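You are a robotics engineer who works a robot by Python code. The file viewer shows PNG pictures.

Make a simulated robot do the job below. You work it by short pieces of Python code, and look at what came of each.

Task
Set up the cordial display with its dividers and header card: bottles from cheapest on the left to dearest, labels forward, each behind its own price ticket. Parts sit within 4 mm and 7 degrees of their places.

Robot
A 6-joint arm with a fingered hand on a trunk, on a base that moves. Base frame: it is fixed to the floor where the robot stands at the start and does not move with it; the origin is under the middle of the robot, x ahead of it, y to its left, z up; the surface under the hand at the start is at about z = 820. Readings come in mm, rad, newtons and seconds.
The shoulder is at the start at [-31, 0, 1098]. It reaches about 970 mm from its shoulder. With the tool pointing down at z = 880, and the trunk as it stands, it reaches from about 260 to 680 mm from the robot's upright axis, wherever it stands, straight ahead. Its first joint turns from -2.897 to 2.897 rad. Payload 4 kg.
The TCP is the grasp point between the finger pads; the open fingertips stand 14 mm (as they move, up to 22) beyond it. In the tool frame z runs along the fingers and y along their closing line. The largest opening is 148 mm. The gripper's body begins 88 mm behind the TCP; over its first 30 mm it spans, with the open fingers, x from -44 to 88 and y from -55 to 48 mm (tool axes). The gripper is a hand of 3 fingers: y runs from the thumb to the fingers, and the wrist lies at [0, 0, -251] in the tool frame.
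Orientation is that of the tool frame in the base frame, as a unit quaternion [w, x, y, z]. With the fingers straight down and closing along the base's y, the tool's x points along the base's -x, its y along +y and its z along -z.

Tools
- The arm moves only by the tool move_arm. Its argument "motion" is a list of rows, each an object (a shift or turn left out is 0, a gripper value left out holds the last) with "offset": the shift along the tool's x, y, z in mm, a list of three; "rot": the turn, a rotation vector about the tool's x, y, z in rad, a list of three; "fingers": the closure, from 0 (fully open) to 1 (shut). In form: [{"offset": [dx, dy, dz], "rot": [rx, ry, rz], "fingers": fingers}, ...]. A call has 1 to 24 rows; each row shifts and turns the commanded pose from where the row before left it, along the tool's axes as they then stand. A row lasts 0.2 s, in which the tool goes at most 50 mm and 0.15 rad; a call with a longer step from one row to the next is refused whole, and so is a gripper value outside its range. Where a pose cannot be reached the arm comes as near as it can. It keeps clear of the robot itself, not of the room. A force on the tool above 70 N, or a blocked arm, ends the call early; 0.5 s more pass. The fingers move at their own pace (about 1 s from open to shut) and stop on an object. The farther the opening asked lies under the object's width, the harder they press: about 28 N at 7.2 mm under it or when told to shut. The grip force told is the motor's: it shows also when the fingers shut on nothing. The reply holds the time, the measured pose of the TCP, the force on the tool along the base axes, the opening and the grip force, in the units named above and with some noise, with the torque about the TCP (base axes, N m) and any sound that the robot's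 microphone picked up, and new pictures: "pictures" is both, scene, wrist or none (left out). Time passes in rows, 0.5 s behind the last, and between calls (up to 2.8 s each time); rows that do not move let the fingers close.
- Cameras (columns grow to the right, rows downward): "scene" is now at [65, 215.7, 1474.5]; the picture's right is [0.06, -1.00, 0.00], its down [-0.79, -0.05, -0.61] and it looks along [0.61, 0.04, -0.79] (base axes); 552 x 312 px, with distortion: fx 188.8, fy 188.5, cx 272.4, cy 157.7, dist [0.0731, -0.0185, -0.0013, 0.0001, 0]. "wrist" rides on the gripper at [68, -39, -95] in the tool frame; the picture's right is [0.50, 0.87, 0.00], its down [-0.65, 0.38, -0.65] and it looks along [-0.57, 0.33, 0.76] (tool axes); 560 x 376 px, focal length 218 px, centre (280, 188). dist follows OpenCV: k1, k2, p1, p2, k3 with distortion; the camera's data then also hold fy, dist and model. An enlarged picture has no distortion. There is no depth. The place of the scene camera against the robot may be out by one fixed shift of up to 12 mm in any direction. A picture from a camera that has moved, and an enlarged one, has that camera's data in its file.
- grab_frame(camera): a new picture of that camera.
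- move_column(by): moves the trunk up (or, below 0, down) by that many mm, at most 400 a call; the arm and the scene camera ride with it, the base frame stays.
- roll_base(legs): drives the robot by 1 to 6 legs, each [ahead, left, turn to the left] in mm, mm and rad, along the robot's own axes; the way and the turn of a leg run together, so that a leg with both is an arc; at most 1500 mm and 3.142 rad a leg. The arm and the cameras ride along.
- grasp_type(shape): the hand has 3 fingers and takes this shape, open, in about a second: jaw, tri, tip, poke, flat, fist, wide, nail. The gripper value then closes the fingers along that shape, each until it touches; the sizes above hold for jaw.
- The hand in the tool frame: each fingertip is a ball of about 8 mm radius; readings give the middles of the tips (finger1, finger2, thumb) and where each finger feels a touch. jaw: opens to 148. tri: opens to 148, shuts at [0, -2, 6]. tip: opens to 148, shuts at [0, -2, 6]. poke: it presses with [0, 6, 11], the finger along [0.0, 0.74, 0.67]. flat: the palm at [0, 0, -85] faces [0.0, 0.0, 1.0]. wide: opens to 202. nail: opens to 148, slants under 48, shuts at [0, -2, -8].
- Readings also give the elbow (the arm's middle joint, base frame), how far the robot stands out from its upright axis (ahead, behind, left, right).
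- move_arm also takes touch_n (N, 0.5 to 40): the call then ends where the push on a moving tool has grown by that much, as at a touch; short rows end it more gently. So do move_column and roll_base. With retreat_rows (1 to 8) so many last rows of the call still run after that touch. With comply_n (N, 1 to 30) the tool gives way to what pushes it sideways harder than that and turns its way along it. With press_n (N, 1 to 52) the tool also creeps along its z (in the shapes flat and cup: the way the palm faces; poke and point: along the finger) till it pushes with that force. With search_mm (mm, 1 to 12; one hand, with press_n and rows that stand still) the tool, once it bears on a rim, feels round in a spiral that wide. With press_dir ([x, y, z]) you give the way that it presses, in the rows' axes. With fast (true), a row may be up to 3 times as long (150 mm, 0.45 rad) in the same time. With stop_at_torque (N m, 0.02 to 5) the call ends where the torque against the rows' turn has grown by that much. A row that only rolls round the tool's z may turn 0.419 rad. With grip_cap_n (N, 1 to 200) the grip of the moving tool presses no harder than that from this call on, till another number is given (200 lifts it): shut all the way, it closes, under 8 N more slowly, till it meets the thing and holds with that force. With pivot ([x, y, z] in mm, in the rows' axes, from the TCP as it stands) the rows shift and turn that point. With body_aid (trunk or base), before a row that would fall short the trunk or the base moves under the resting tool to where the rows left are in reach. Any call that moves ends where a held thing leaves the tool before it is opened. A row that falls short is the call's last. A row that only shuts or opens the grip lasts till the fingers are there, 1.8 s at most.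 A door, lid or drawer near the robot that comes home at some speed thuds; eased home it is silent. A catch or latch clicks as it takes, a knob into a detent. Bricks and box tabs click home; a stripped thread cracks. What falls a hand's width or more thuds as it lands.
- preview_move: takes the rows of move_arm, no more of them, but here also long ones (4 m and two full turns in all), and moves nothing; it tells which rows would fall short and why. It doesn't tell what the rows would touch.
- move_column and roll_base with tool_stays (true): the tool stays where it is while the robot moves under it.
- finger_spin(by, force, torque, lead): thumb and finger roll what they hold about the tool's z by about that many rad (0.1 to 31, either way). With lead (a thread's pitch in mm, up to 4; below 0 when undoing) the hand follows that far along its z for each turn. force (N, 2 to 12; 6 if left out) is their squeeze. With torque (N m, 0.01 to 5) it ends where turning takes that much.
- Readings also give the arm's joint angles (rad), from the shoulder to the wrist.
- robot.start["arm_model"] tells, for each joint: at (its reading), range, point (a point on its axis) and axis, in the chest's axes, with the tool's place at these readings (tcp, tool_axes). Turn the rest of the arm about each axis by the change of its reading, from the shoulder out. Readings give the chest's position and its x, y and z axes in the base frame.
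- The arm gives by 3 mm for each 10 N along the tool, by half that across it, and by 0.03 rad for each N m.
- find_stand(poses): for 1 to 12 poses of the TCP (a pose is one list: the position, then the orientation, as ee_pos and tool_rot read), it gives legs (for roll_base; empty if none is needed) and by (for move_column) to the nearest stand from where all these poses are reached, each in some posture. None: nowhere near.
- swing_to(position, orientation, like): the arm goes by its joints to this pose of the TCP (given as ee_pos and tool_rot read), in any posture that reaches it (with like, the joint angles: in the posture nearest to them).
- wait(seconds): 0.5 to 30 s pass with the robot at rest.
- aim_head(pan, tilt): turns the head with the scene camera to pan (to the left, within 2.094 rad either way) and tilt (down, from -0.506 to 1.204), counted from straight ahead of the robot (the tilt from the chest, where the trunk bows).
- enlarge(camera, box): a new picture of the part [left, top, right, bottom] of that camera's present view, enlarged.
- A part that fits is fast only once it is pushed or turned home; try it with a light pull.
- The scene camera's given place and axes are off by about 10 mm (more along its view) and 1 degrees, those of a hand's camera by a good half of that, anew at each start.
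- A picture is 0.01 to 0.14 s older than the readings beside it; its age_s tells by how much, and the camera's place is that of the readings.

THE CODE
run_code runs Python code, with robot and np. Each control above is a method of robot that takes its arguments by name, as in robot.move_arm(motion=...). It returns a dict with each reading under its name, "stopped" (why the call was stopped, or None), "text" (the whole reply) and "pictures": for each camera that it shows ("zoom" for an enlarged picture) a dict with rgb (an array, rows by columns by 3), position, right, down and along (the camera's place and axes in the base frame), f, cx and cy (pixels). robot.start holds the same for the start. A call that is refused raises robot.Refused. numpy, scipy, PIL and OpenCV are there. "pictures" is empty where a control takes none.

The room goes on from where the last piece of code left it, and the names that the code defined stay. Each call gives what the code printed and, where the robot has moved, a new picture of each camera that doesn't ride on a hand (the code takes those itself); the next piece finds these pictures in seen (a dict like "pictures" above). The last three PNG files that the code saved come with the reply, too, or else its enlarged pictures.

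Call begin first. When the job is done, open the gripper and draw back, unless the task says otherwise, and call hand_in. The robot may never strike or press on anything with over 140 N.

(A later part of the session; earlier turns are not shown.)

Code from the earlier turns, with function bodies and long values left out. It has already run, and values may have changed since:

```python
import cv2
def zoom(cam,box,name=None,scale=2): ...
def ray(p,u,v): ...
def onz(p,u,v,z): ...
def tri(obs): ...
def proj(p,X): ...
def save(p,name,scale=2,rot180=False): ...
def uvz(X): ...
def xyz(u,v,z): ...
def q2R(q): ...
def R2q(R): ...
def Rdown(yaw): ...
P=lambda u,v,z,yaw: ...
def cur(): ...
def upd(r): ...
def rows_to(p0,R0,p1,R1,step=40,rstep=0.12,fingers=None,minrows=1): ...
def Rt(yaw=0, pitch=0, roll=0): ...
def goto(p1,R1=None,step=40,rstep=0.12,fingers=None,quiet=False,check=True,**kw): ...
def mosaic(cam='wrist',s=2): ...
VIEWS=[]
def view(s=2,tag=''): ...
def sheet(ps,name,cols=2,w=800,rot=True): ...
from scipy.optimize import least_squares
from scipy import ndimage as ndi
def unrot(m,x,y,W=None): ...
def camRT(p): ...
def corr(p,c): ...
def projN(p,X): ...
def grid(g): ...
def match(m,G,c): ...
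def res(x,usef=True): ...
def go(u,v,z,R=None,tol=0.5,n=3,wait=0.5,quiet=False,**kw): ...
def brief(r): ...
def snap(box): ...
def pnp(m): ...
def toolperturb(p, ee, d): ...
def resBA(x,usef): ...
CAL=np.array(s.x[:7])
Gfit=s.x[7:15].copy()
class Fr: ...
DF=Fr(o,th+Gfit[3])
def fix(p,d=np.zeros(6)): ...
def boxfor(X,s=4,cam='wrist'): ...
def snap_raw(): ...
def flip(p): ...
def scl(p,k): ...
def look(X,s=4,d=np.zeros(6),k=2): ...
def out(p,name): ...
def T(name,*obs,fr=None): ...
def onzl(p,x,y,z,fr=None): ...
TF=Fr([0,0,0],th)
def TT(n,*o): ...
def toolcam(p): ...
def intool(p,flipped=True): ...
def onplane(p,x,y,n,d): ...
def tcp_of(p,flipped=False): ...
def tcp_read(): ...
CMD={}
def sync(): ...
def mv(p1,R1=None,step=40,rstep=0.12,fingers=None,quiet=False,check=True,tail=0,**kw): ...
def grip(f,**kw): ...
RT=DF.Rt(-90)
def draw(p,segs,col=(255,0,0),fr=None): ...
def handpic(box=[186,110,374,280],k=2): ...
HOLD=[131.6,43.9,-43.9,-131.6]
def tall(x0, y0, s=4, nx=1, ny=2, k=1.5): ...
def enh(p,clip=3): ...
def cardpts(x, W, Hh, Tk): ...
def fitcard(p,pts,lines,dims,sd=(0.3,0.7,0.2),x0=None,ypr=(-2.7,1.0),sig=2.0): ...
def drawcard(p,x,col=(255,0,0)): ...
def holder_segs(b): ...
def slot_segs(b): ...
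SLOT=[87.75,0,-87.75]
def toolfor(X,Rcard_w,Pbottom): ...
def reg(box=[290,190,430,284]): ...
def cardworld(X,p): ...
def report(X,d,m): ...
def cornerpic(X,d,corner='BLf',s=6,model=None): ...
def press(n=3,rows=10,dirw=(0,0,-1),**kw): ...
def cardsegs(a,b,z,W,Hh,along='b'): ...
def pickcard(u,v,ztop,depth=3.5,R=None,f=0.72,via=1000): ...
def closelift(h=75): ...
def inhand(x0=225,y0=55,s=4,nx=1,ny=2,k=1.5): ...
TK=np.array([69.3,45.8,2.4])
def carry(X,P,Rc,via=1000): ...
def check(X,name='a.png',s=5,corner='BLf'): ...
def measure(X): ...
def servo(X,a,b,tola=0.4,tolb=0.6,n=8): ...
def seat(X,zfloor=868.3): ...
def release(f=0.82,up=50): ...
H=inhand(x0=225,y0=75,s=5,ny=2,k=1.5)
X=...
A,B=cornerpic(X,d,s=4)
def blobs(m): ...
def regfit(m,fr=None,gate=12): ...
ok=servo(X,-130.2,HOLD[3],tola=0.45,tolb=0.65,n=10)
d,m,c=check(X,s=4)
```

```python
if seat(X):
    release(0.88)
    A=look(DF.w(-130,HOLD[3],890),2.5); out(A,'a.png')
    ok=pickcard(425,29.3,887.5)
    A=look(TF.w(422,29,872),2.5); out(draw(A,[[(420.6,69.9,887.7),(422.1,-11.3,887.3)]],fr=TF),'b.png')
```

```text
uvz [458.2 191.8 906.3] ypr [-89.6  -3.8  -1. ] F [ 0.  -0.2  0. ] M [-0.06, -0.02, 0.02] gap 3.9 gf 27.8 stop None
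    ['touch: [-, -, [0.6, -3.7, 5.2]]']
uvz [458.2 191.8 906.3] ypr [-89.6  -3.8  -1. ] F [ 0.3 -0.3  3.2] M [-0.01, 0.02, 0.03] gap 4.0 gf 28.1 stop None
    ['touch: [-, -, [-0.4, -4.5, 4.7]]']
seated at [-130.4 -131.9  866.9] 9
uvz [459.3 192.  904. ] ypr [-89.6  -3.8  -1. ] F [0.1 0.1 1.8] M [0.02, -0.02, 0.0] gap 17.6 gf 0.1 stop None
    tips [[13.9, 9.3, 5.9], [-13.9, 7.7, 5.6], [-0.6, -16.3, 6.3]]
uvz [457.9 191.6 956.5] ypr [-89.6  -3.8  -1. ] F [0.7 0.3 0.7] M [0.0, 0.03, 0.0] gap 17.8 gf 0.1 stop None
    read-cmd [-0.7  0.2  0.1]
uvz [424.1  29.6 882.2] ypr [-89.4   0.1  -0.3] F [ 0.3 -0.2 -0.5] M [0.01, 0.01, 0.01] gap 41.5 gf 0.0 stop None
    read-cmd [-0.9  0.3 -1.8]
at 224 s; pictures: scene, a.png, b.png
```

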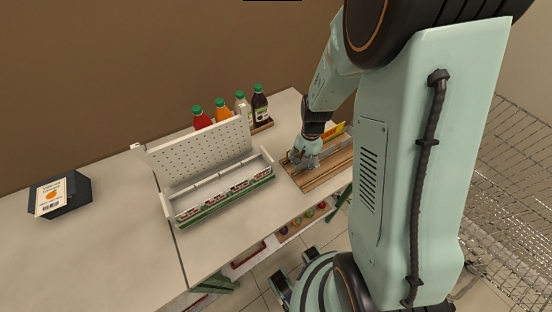

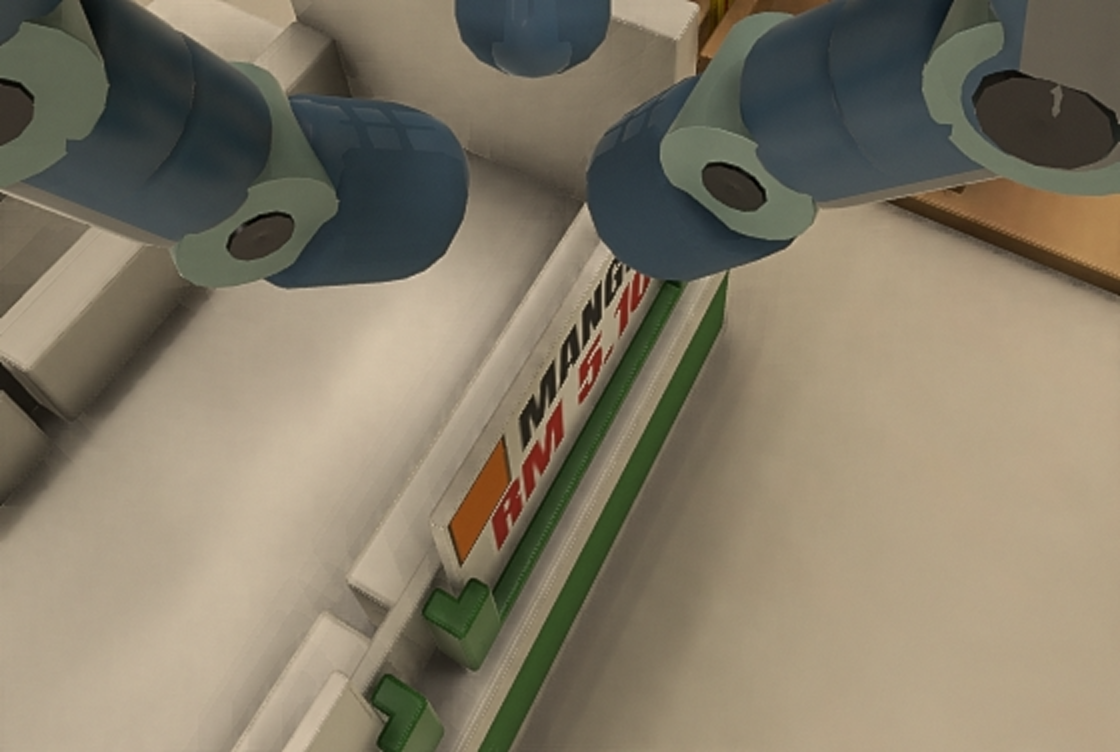

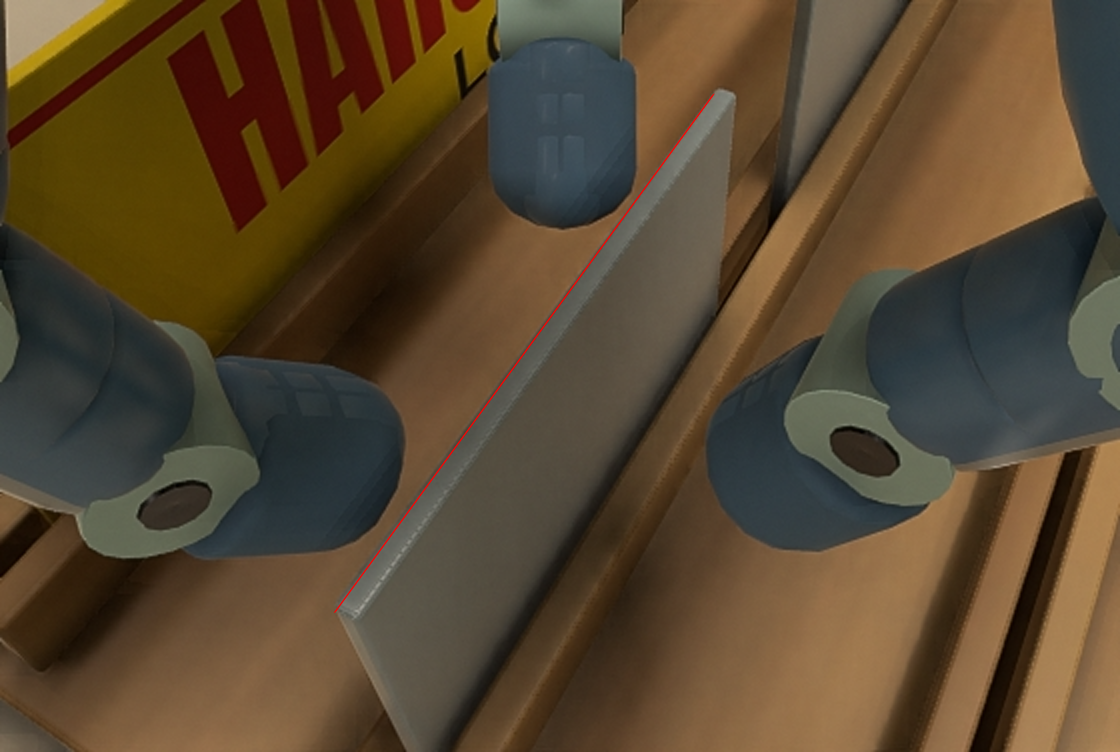

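```python
At=intool(A)
for z in (-3.5,-4.5):
    a_,b_=onz(At,357,621,z),onz(At,736,96,z); print(a_,b_,np.linalg.norm(a_-b_))
yc=(a_[1]+b_[1])/2+1.3
print('centre y',yc)
if abs(yc+2.5)>1.2:
    mv(CMD['p']+CMD['R']@np.array([0,yc+2.5,0]))
closelift(85)
mv(TF.w(385,-20,975),quiet=True)
H=inhand(x0=225,y0=65,s=4.5,ny=2,k=1.5); out(H,'a.png')
```

```text
[40.2 -3.4 -3.5] [-43.   -3.4  -3.5] 83.1375109071369
[40.4 -3.8 -4.5] [-41.9  -3.8  -4.5] 82.30198804926455
centre y -2.4813716899634892
uvz [424.1  29.6 882.6] ypr [-89.4   0.1  -0.3] F [ 0.   0.  -0.2] M [-0.02, -0.02, 0.0] gap 0.8 gf 19.5 stop None
    ['touch: [[4.3, 0.8, 7.3], [-4.1, 1.2, 7.2], [0.2, -4.7, 6.8]]']
    tips [[7.9, 5.5, 7.6], [-5.7, 3.6, 6.8], [0.1, -12.4, 7.5]]
uvz [425.1  28.2 967.8] ypr [-89.4   0.1  -0.3] F [0.5 0.5 0.3] M [0.0, 0.02, -0.01] gap 1.3 gf 27.8 stop None
    ['touch: [-, -, [-0.2, -3.6, 6.1]]']
    read-cmd [ 0.1 -1.1 -1.2]
at 229 s; pictures: scene, a.png
```

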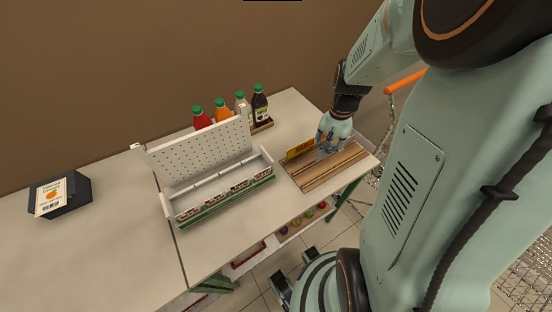

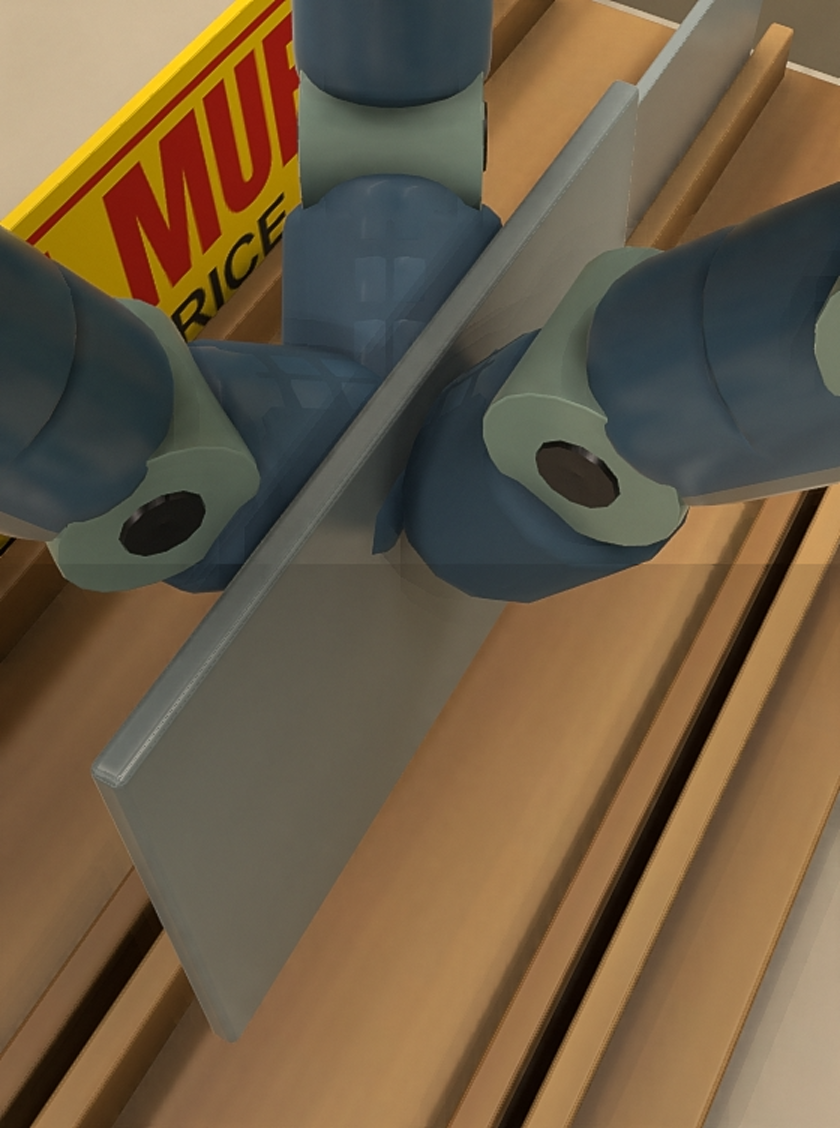

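```python
DV=np.array([80.9,59.7,2.6])
X=fitcard(H,dict(TLb=(89,772),TLf=(118,790),TRf=(639,88),TRb=(617,78),BLf=(236,1046),BLb=(215,1035)),[(('BLf','BRf'),(502,603)),(('BLf','BRf'),(370,822)),(('TRf','BRf'),(626,240))],DV,ypr=(-2.5,1.2))
RD=DF.Rt(0)
carry(X,DF.w(-83.4,SLOT[0],892.5),RD,via=1020)
d,m,c=check(X,s=4); out(flip(m),'b.png')
```

```text
rot deg [ 1.19  0.58 -0.19] +- [0.21 0.16 0.13] top centre [ 0.44 -1.92 -8.12] +- [0.24 0.18 0.41] dims [80.93 59.49  2.44] 
res [ 0.23  0.32  0.33  0.01  0.15 -0.84 -0.18  0.26 -0.87  0.12 -0.72 -1.07 -1.81 -0.79 -1.16  0.09 -0.3  -0.8   0.33]
uvz [501.5 415.2 940. ] ypr [ 0.5 -0.7  0.9] F [-0.3  0.9 -0.1] M [0.02, -0.01, 0.0] gap 1.3 gf 27.9 stop None
    ['touch: [-, -, [0.2, -3.2, 5.8]]']
    read-cmd [ 1.   0.3 -3.9]
reg [ 1.2 -0.7  1.1] 24 0.27
BL [-124.03   87.8   889.27] BR [-43.11  87.42 889.56] Bc [-83.57  87.61 889.41] Tc [-83.78  87.97 948.9 ]
at 236 s; pictures: scene, a.png, b.png
```

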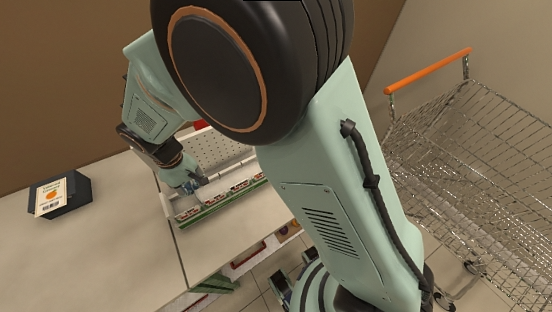

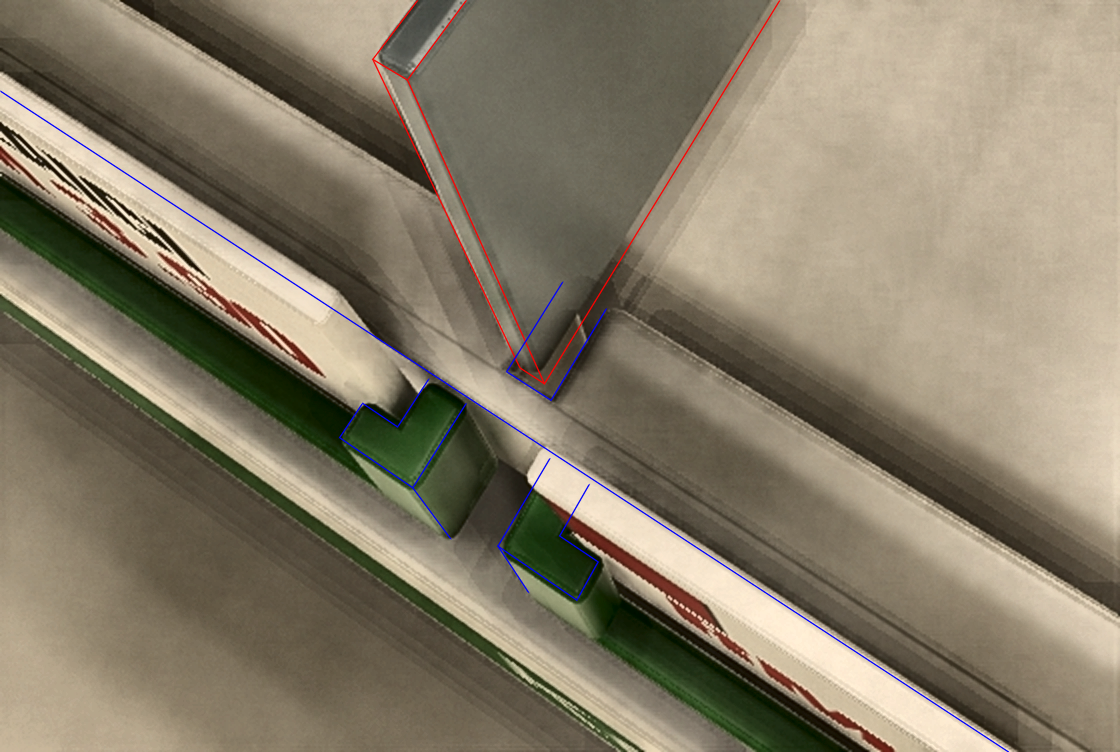

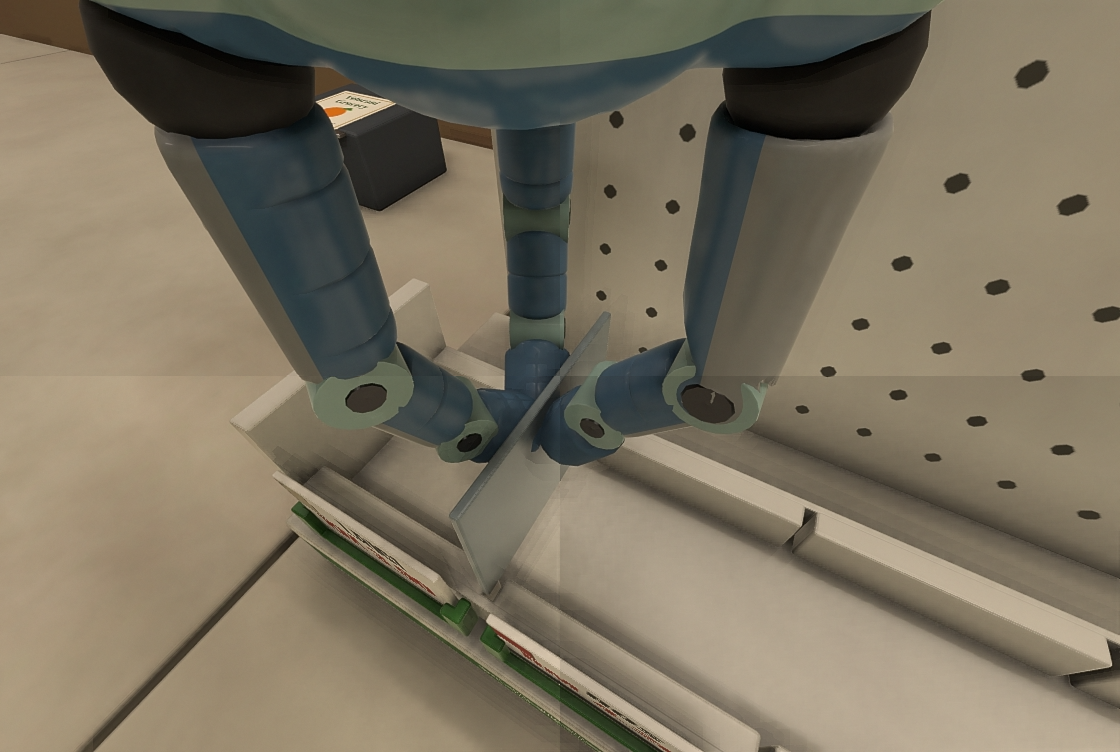

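```python
r=press(3,10)
d,m,c=check(X,s=4)
```

```text
uvz [500.2 415.2 930.1] ypr [ 0.5 -0.7  0.8] F [ 0.  -0.  -0.1] M [-0.02, -0.02, -0.03] gap 1.3 gf 27.9 stop None
    ['touch: [-, -, [0.0, -2.8, 6.6]]']
reg [-0.6 -1.2  1.4] 22 0.29
BL [-124.11   87.48  879.26] BR [-43.19  87.1  879.46] Bc [-83.65  87.29 879.36] Tc [-83.79  87.69 938.85]
at 238 s; pictures: scene, a.png
```

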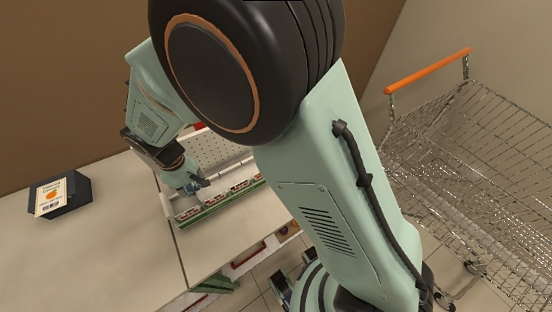

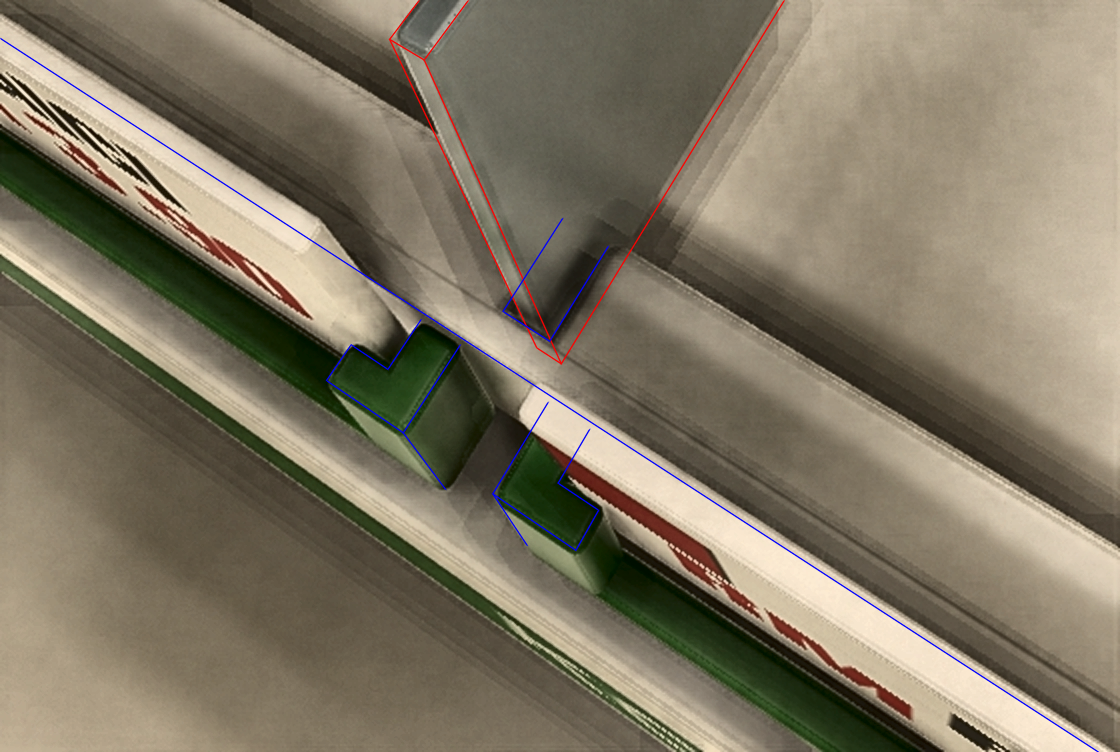

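```python
if seat(X):
    release(0.84,60)
    A=look(DF.w(-83,SLOT[0],895),2.5); out(A,'a.png')
    ok=pickcard(426.3,-80.5,887.5,via=1020)
    A=look(TF.w(423,-80.5,872),2.5); out(draw(A,[[(422.4,-40.2,887.7),(423.3,-120.7,887.8)]],fr=TF),'b.png')
```

```text
uvz [500.1 415.1 918.8] ypr [ 0.5 -0.7  0.9] F [-0.  -0.1  0.4] M [0.0, 0.04, 0.02] gap 1.3 gf 28.2 stop None
    ['touch: [-, -, [-0.2, -3.0, 4.1]]']
uvz [500.1 415.1 918.8] ypr [ 0.5 -0.7  0.9] F [-0.2 -0.   3.2] M [0.02, -0.03, -0.03] gap 1.0 gf 28.1 stop None
    ['touch: [-, -, [-0.3, -3.4, 5.1]]']
seated at [-83.8  87.1 867.4] 21
uvz [500.8 415.2 917.9] ypr [ 0.5 -0.7  0.9] F [-0.   0.1  1.4] M [0.03, 0.03, 0.03] gap 24.1 gf 0.1 stop None
    tips [[16.3, 10.6, 6.1], [-17.1, 9.7, 6.0], [0.0, -20.2, 5.5]]
uvz [500.9 413.  978.3] ypr [ 0.5 -0.7  0.9] F [-0.8 -1.  -0.5] M [0.01, -0.01, -0.01] gap 24.1 gf 0.0 stop None
    read-cmd [ 0.2 -2.2 -0. ]
uvz [426.9 -81.8 885.4] ypr [-88.8   0.2  -0.1] F [-0.4  0.3  0.9] M [-0.04, 0.0, -0.03] gap 42.1 gf 0.0 stop None
    read-cmd [ 0.6 -1.3  1.4]
at 252 s; pictures: scene, a.png, b.png
```

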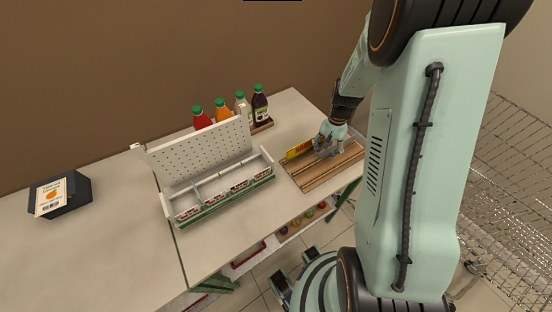

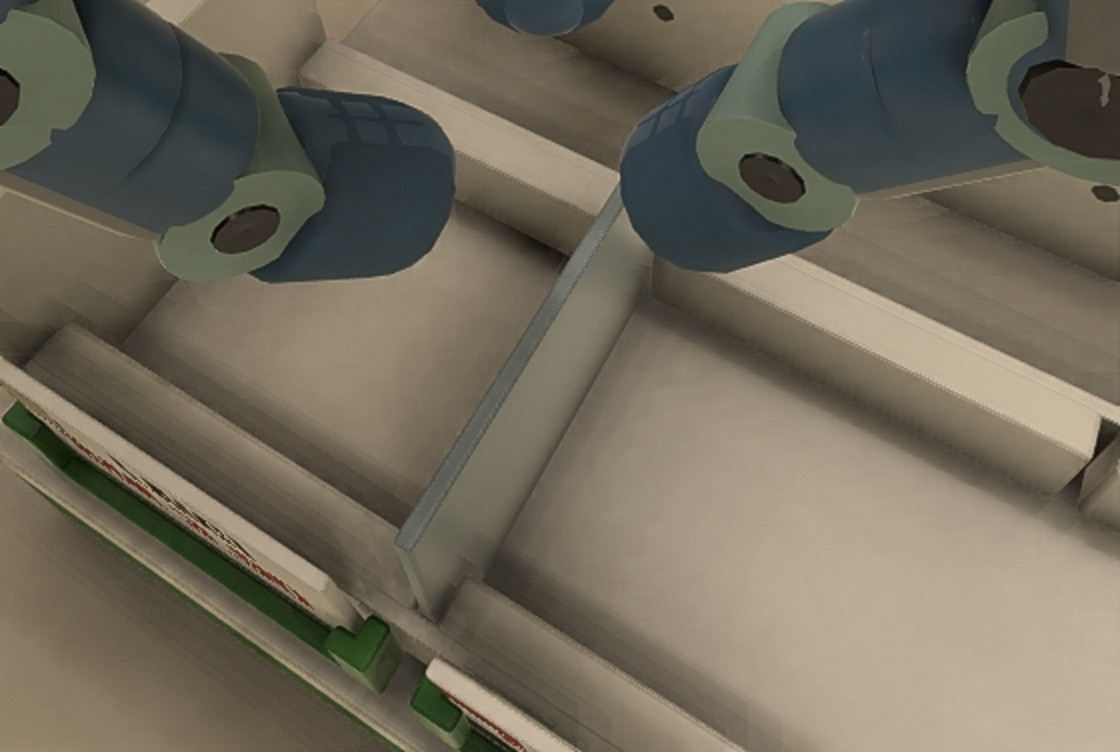

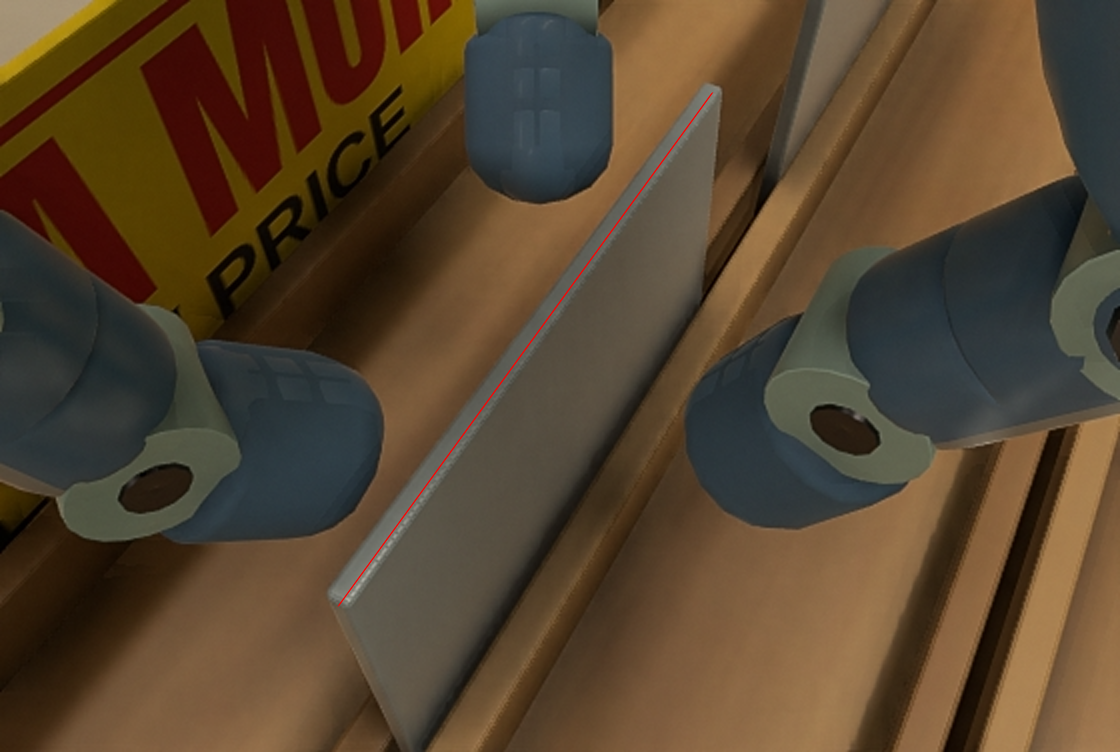

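```python
closelift(85)
mv(TF.w(385,-20,975),quiet=True)
H=inhand(x0=225,y0=65,s=4.5,ny=2,k=1.5); out(H,'a.png')
```

```text
uvz [426.9 -81.7 885.5] ypr [-88.8   0.2  -0.1] F [-0.   0.1  0.4] M [-0.01, -0.01, -0.01] gap 1.1 gf 28.0 stop None
    ['touch: [[2.4, 0.9, 6.1], [-3.2, 1.3, 4.0], [-0.6, -5.1, 6.0]]']
    tips [[4.3, 3.8, 6.2], [-5.9, 4.4, 6.1], [-0.3, -10.5, 6.0]]
uvz [426.8 -79.7 969.8] ypr [-89.5  -0.   -0.3] F [ 0.7 -0.2  1.3] M [-0.03, -0.02, -0.02] gap 1.5 gf 27.7 stop None
    ['touch: [-, -, [0.7, -4.2, 4.7]]']
    read-cmd [0.5 0.8 0.8]
at 258 s; pictures: scene, a.png
```

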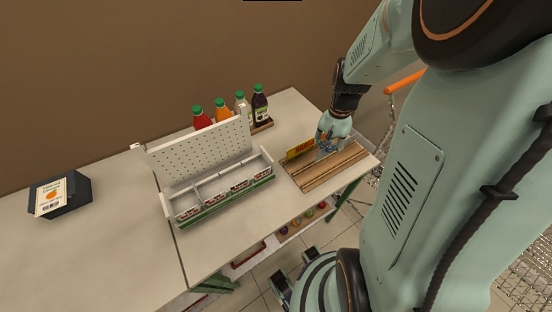

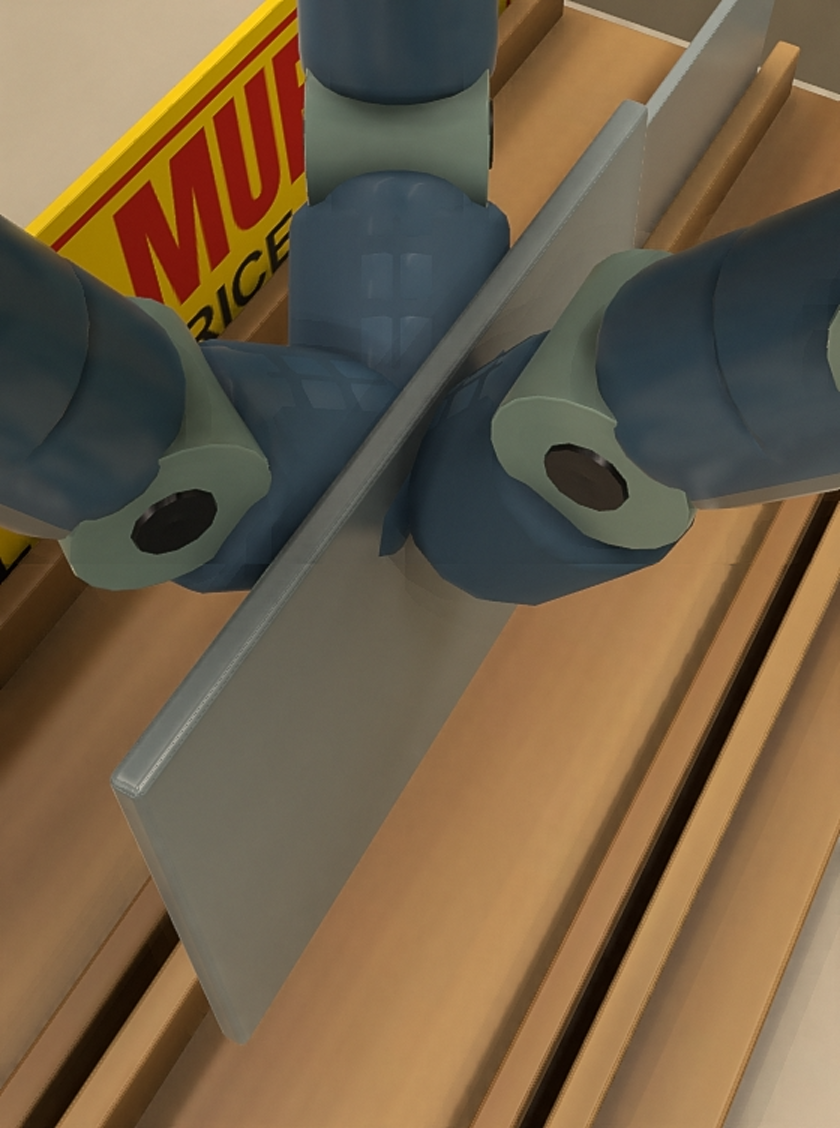

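```python
X=fitcard(H,dict(TLb=(108,782),TLf=(137,800),TRf=(648,106),TRb=(626,97),BLf=(246,1049),BLb=(225,1038)),[(('BLf','BRf'),(516,605)),(('BLf','BRf'),(380,829)),(('TRf','BRf'),(635,245))],DV,ypr=(-2.5,1.2))
carry(X,DF.w(-83.4,SLOT[1],894.5),RD,via=1020)
ok=servo(X,-83.4,SLOT[1],tola=0.5,tolb=0.5,n=10)
if ok: r=press(3,14)
d,m,c=check(X,s=4)
```

```text
rot deg [1.16 0.61 0.13] +- [0.21 0.16 0.13] top centre [-0.23 -2.62 -5.58] +- [0.25 0.18 0.42] dims [80.93 59.57  2.48] 
res [ 0.11  0.19  0.17 -0.01  0.26 -0.39 -0.12  0.09 -0.48  0.37 -0.35 -0.92 -1.13 -0.36 -0.94  0.11 -0.18 -0.58 -0.25]
uvz [500.6 326.2 949.6] ypr [ 0.9 -0.7  0.8] F [0.  0.3 0. ] M [-0.01, 0.02, -0.03] gap 1.5 gf 28.1 stop None
    ['touch: [-, -, [-0.6, -4.6, 4.9]]']
    read-cmd [-0.3 -1.6  1.1]
  servo 0 Bc [-84.04  -1.2  895.67] BL [-124.51   -1.15  895.62] BR [-43.58  -1.25 895.73] 37 0.23
  servo 1 Bc [-82.83   0.6  894.61] BL [-123.29    0.63  894.54] BR [-42.36   0.56 894.69] 38 0.26
  servo 2 Bc [-83.85   1.15 893.62] BL [-124.32    1.18  893.57] BR [-43.39   1.11 893.67] 39 0.25
  servo 3 Bc [-83.51  -0.37 893.5 ] BL [-123.98   -0.3   893.45] BR [-43.05  -0.44 893.56] 37 0.24
uvz [500.7 328.  933.9] ypr [ 0.9 -0.7  0.8] F [-0.  -0.1 -0.2] M [-0.03, -0.01, -0.02] gap 1.5 gf 27.8 stop None
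    ['touch: [-, -, [0.1, -3.8, 5.1]]']
reg [-1.4 -0.6  1. ] 34 0.25
BL [-123.75   -0.26  880.37] BR [-42.82  -0.38 880.49] Bc [-83.29  -0.32 880.43] Tc [-83.37   0.05 940.  ]
at 269 s; pictures: scene, a.png
```

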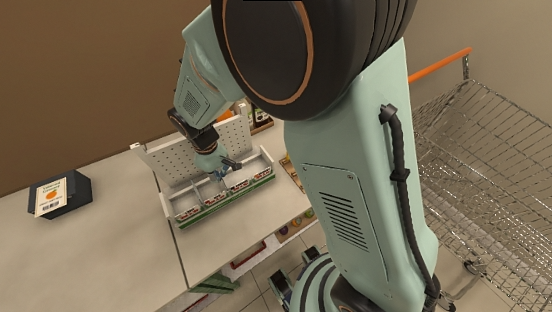

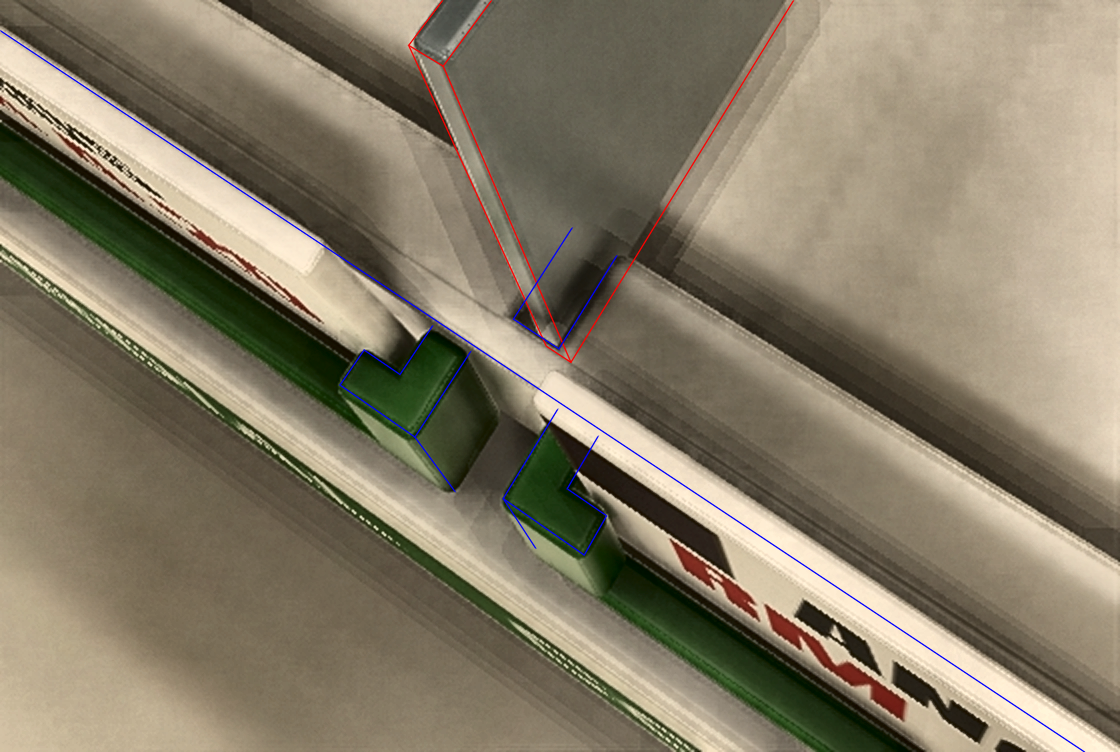

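```python
if seat(X):
    release(0.84,60)
    ok=pickcard(424,-190.3,887.5,via=1020)
    A=look(TF.w(421,-190,872),2.5); out(draw(A,[[(419.5,-150,888.2),(420.2,-230.6,887.9)]],fr=TF),'b.png')
```

```text
uvz [500.5 329.3 919.9] ypr [ 0.9 -0.7  0.8] F [ 0.1 -0.1  0.3] M [-0.07, -0.02, 0.03] gap 2.0 gf 28.3 stop None
    ['touch: [-, -, [-0.3, -4.2, 5.3]]']
uvz [500.5 329.3 919.9] ypr [ 0.9 -0.7  0.8] F [-0.2 -0.3  2.9] M [-0.04, 0.02, 0.02] gap 2.0 gf 28.4 stop None
    ['touch: [-, -, [0.0, -4.2, 4.7]]']
seated at [-83.6  -0.3 867.5] 30
uvz [501.  328.4 919.1] ypr [ 0.9 -0.7  0.8] F [0.  0.1 1.4] M [-0.03, -0.02, 0.0] gap 25.0 gf 0.0 stop None
    tips [[17.1, 8.9, 6.4], [-17.7, 9.0, 5.1], [0.1, -21.0, 6.0]]
uvz [500.9 330.3 980.2] ypr [ 0.9 -0.7  0.8] F [-0.6 -0.4 -0.4] M [-0.01, 0.02, 0.01] gap 25.3 gf 0.0 stop None
    read-cmd [-0.3  2.1  0.2]
uvz [ 425.4 -190.   886.3] ypr [-88.8   0.   -0.2] F [-0.2 -0.3 -0.3] M [0.01, -0.04, 0.0] gap 43.4 gf 0.1 stop None
    read-cmd [1.4 0.3 2.3]
at 283 s; pictures: scene, b.png
```

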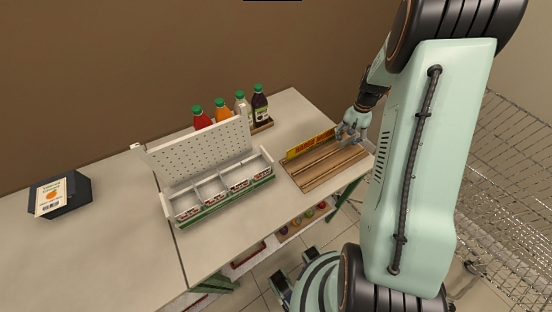

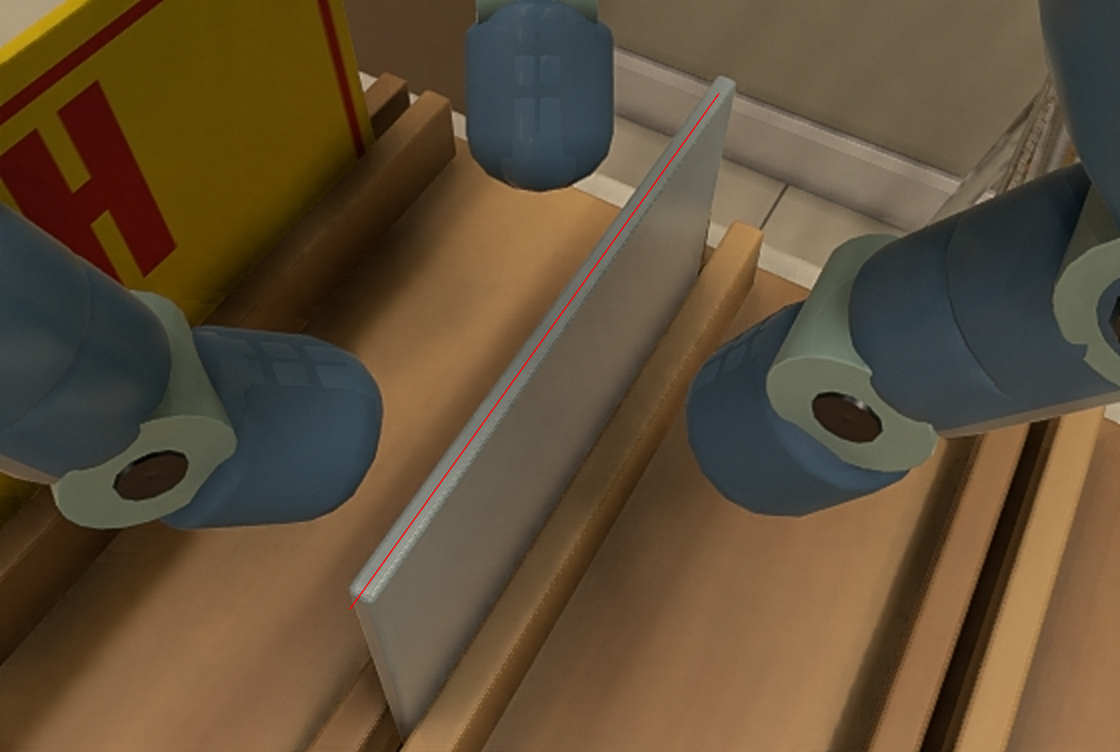

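```python
mv(CMD['p']+TF.R@np.array([-0.7,-0.7,-1]),quiet=True)
closelift(85)
mv(TF.w(385,-20,975),quiet=True)
H=inhand(x0=225,y0=65,s=4.5,ny=2,k=1.5); out(H,'a.png')
```

```text
uvz [ 425.6 -190.8  885.6] ypr [-89.    0.   -0.2] F [-0.2  0.1  0.2] M [0.01, 0.0, 0.01] gap 4.8 gf 10.5 stop None
    ['touch: [-, [-7.3, -2.2, 6.9], [-0.1, -5.5, 6.0]]']
    tips [[9.6, 5.9, 5.8], [-6.9, 4.6, 5.9], [-0.1, -12.4, 5.8]]
uvz [ 424.5 -191.3  969.6] ypr [-89.    0.   -0.2] F [-0.6  0.4  0. ] M [0.04, 0.03, 0.01] gap 4.9 gf 28.0 stop None
    ['touch: [-, -, [0.6, -4.1, 4.8]]']
    read-cmd [ 1.2 -0.3  1.6]
at 291 s; pictures: scene, a.png
```

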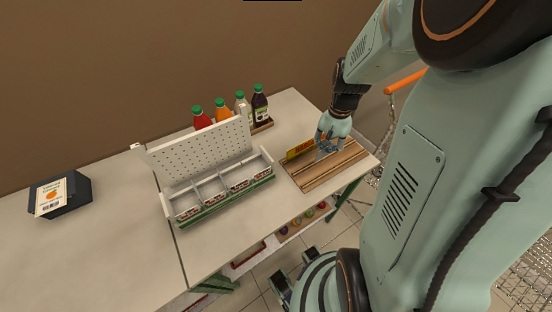

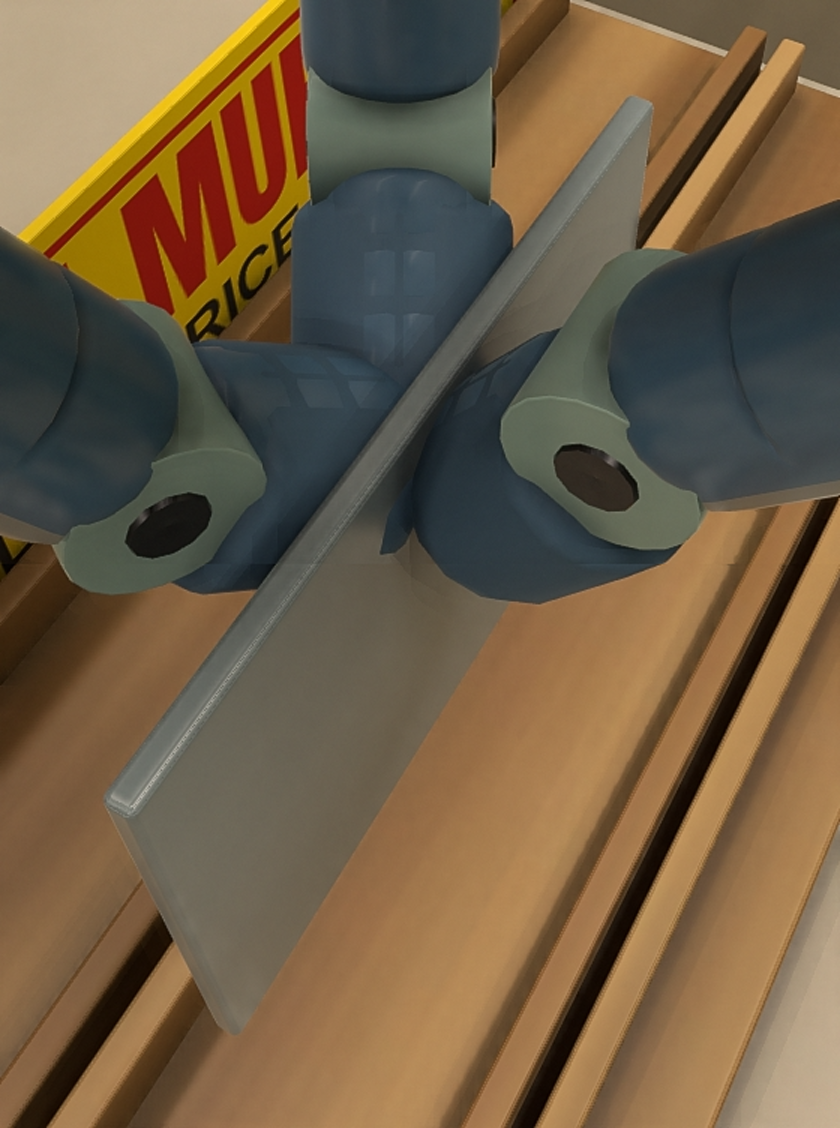

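```python
X=fitcard(H,dict(TLb=(103,800),TLf=(133,819),TRf=(655,103),TRb=(632,94),BLf=(240,1039),BLb=(219,1028)),[(('BLf','BRf'),(506,603)),(('BLf','BRf'),(370,826)),(('TRf','BRf'),(637,245))],DV,ypr=(-2.7,1.2))
carry(X,DF.w(-83.4,SLOT[2],894.5),RD,via=1020)
ok=servo(X,-83.4,SLOT[2],tola=0.5,tolb=0.5,n=10)
if ok: r=press(3,14)
d,m,c=check(X,s=4)
```

```text
rot deg [-0.38 -0.89  0.57] +- [0.2  0.16 0.12] top centre [ 0.82 -3.3  -6.2 ] +- [0.24 0.18 0.42] dims [80.94 59.59  2.49] 
res [ 0.45  0.28  0.07  0.01 -0.14 -0.3  -0.15 -0.19 -0.81  0.28 -0.59 -1.13 -1.68 -0.52 -0.81  0.13 -0.16 -0.55 -0.45]
uvz [503.  239.8 948.7] ypr [ 1.4  1.1 -0.7] F [-0.3  0.   0.4] M [0.0, 0.0, -0.03] gap 4.8 gf 27.8 stop None
    ['touch: [-, -, [0.1, -3.9, 5.0]]']
    read-cmd [ 0.2 -0.8  0.8]
  servo 0 Bc [-83.67 -88.5  894.92] BL [-124.14  -88.61  894.96] BR [-43.2  -88.39 894.87] 29 0.16
  servo 1 Bc [-83.15 -87.56 895.21] BL [-123.61  -87.65  895.23] BR [-42.68 -87.47 895.19] 29 0.22
uvz [503.4 240.1 934.8] ypr [ 1.4  0.9 -0.8] F [ 0.2  0.  -0.2] M [-0.02, -0.02, 0.0] gap 4.8 gf 27.7 stop None
    ['touch: [-, -, [-0.7, -4.1, 4.1]]']
reg [ 0.4 -0.3  0.1] 27 0.18
BL [-123.61  -87.59  881.47] BR [-42.67 -87.36 881.39] Bc [-83.14 -87.48 881.43] Tc [-83.08 -87.21 941.02]
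at 300 s; pictures: scene, a.png
```

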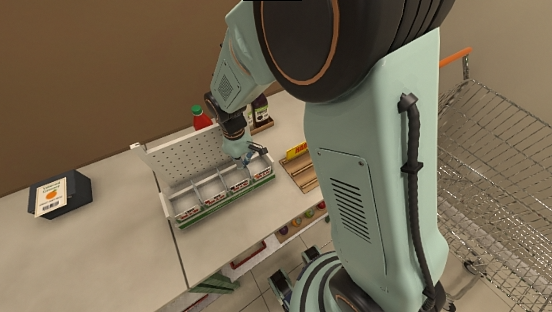

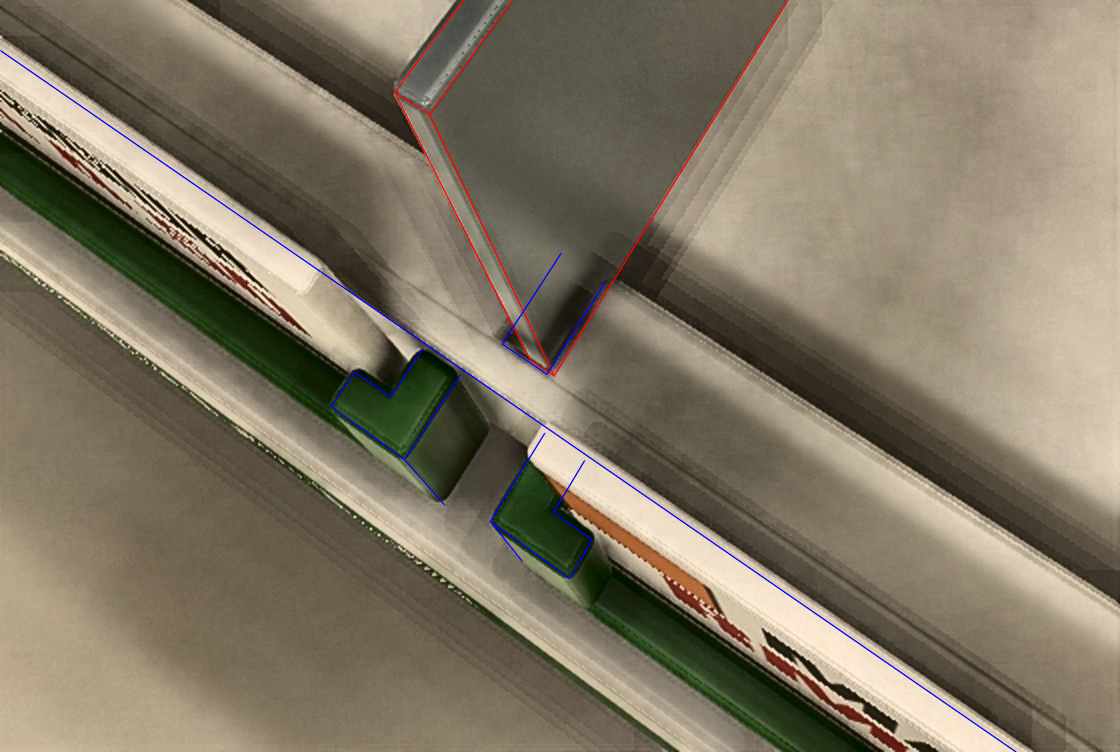

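```python
if seat(X):
    release(0.84,80)
    mv(TF.w(450,240,1100),quiet=True)
    grip(0.0)
    mv(TF.w(470,200,1190),Rt(-30,-5)); 
    m=view(3,'b1'); d,n,e=regfit(scl(m,2/3)); print(d[3:],n,e); B1=flip(fix(m,d)); out(B1,'a.png')
    mv(TF.w(540,-40,1150),Rt(10,0)); 
    m=view(3,'b2'); d,n,e=regfit(scl(m,2/3)); print(d[3:],n,e); B2=flip(fix(m,d)); out(B2,'b.png')
```

```text
uvz [503.  239.7 920.5] ypr [ 1.4  0.9 -0.8] F [ 0.  -0.1  0.1] M [-0.01, 0.02, -0.03] gap 4.9 gf 28.2 stop None
    ['touch: [-, -, [0.4, -4.2, 4.9]]']
uvz [502.9 239.7 920.5] ypr [ 1.4  0.9 -0.8] F [0.4 0.1 2.9] M [0.0, 0.0, 0.01] gap 4.9 gf 27.7 stop None
    ['touch: [-, -, [-0.7, -3.4, 5.9]]']
seated at [-83.4 -88.  867.5] 23
uvz [503.2 240.3 917.8] ypr [ 1.4  0.9 -0.8] F [0.2 0.2 2.3] M [-0.02, -0.01, -0.01] gap 25.2 gf 0.0 stop None
    tips [[15.4, 9.4, 5.2], [-15.8, 9.6, 6.7], [0.3, -20.9, 4.1]]
uvz [503.8 241.5 998.9] ypr [ 1.4  0.9 -0.8] F [-0.2 -1.   0.1] M [0.0, 0.02, 0.0] gap 25.2 gf 0.1 stop None
    read-cmd [ 0.4  1.9 -1.4]
uvz [ 448.9  243.6 1096.4] ypr [ 1.4  0.9 -0.7] F [ 0.1  0.1 -0. ] M [0.0, 0.01, 0.01] gap 147.8 gf 0.1 stop None
    tips [[71.9, 41.3, 6.0], [-70.8, 41.3, 6.3], [0.0, -82.2, 5.3]]
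uvz [ 467.7  203.  1187.4] ypr [-29.7  -4.9  -0.1] F [ 0.1 -0.5 -0.7] M [-0.02, -0.01, 0.01] gap 147.3 gf 0.0 stop None
    read-cmd [-2.3  3.  -2.6]
[-1.3  0.2 -0.8] 78 0.1447764431094078
uvz [ 541.   -39.  1152.1] ypr [10.2  0.1  0. ] F [-0.3  0.2  0.5] M [-0.03, 0.0, -0.01] gap 147.3 gf 0.1 stop None
    read-cmd [1.  1.  2.1]
[-0.9  0.6 -0.1] 3 0.19174366605954815
at 314 s; pictures: scene, a.png, b.png
```

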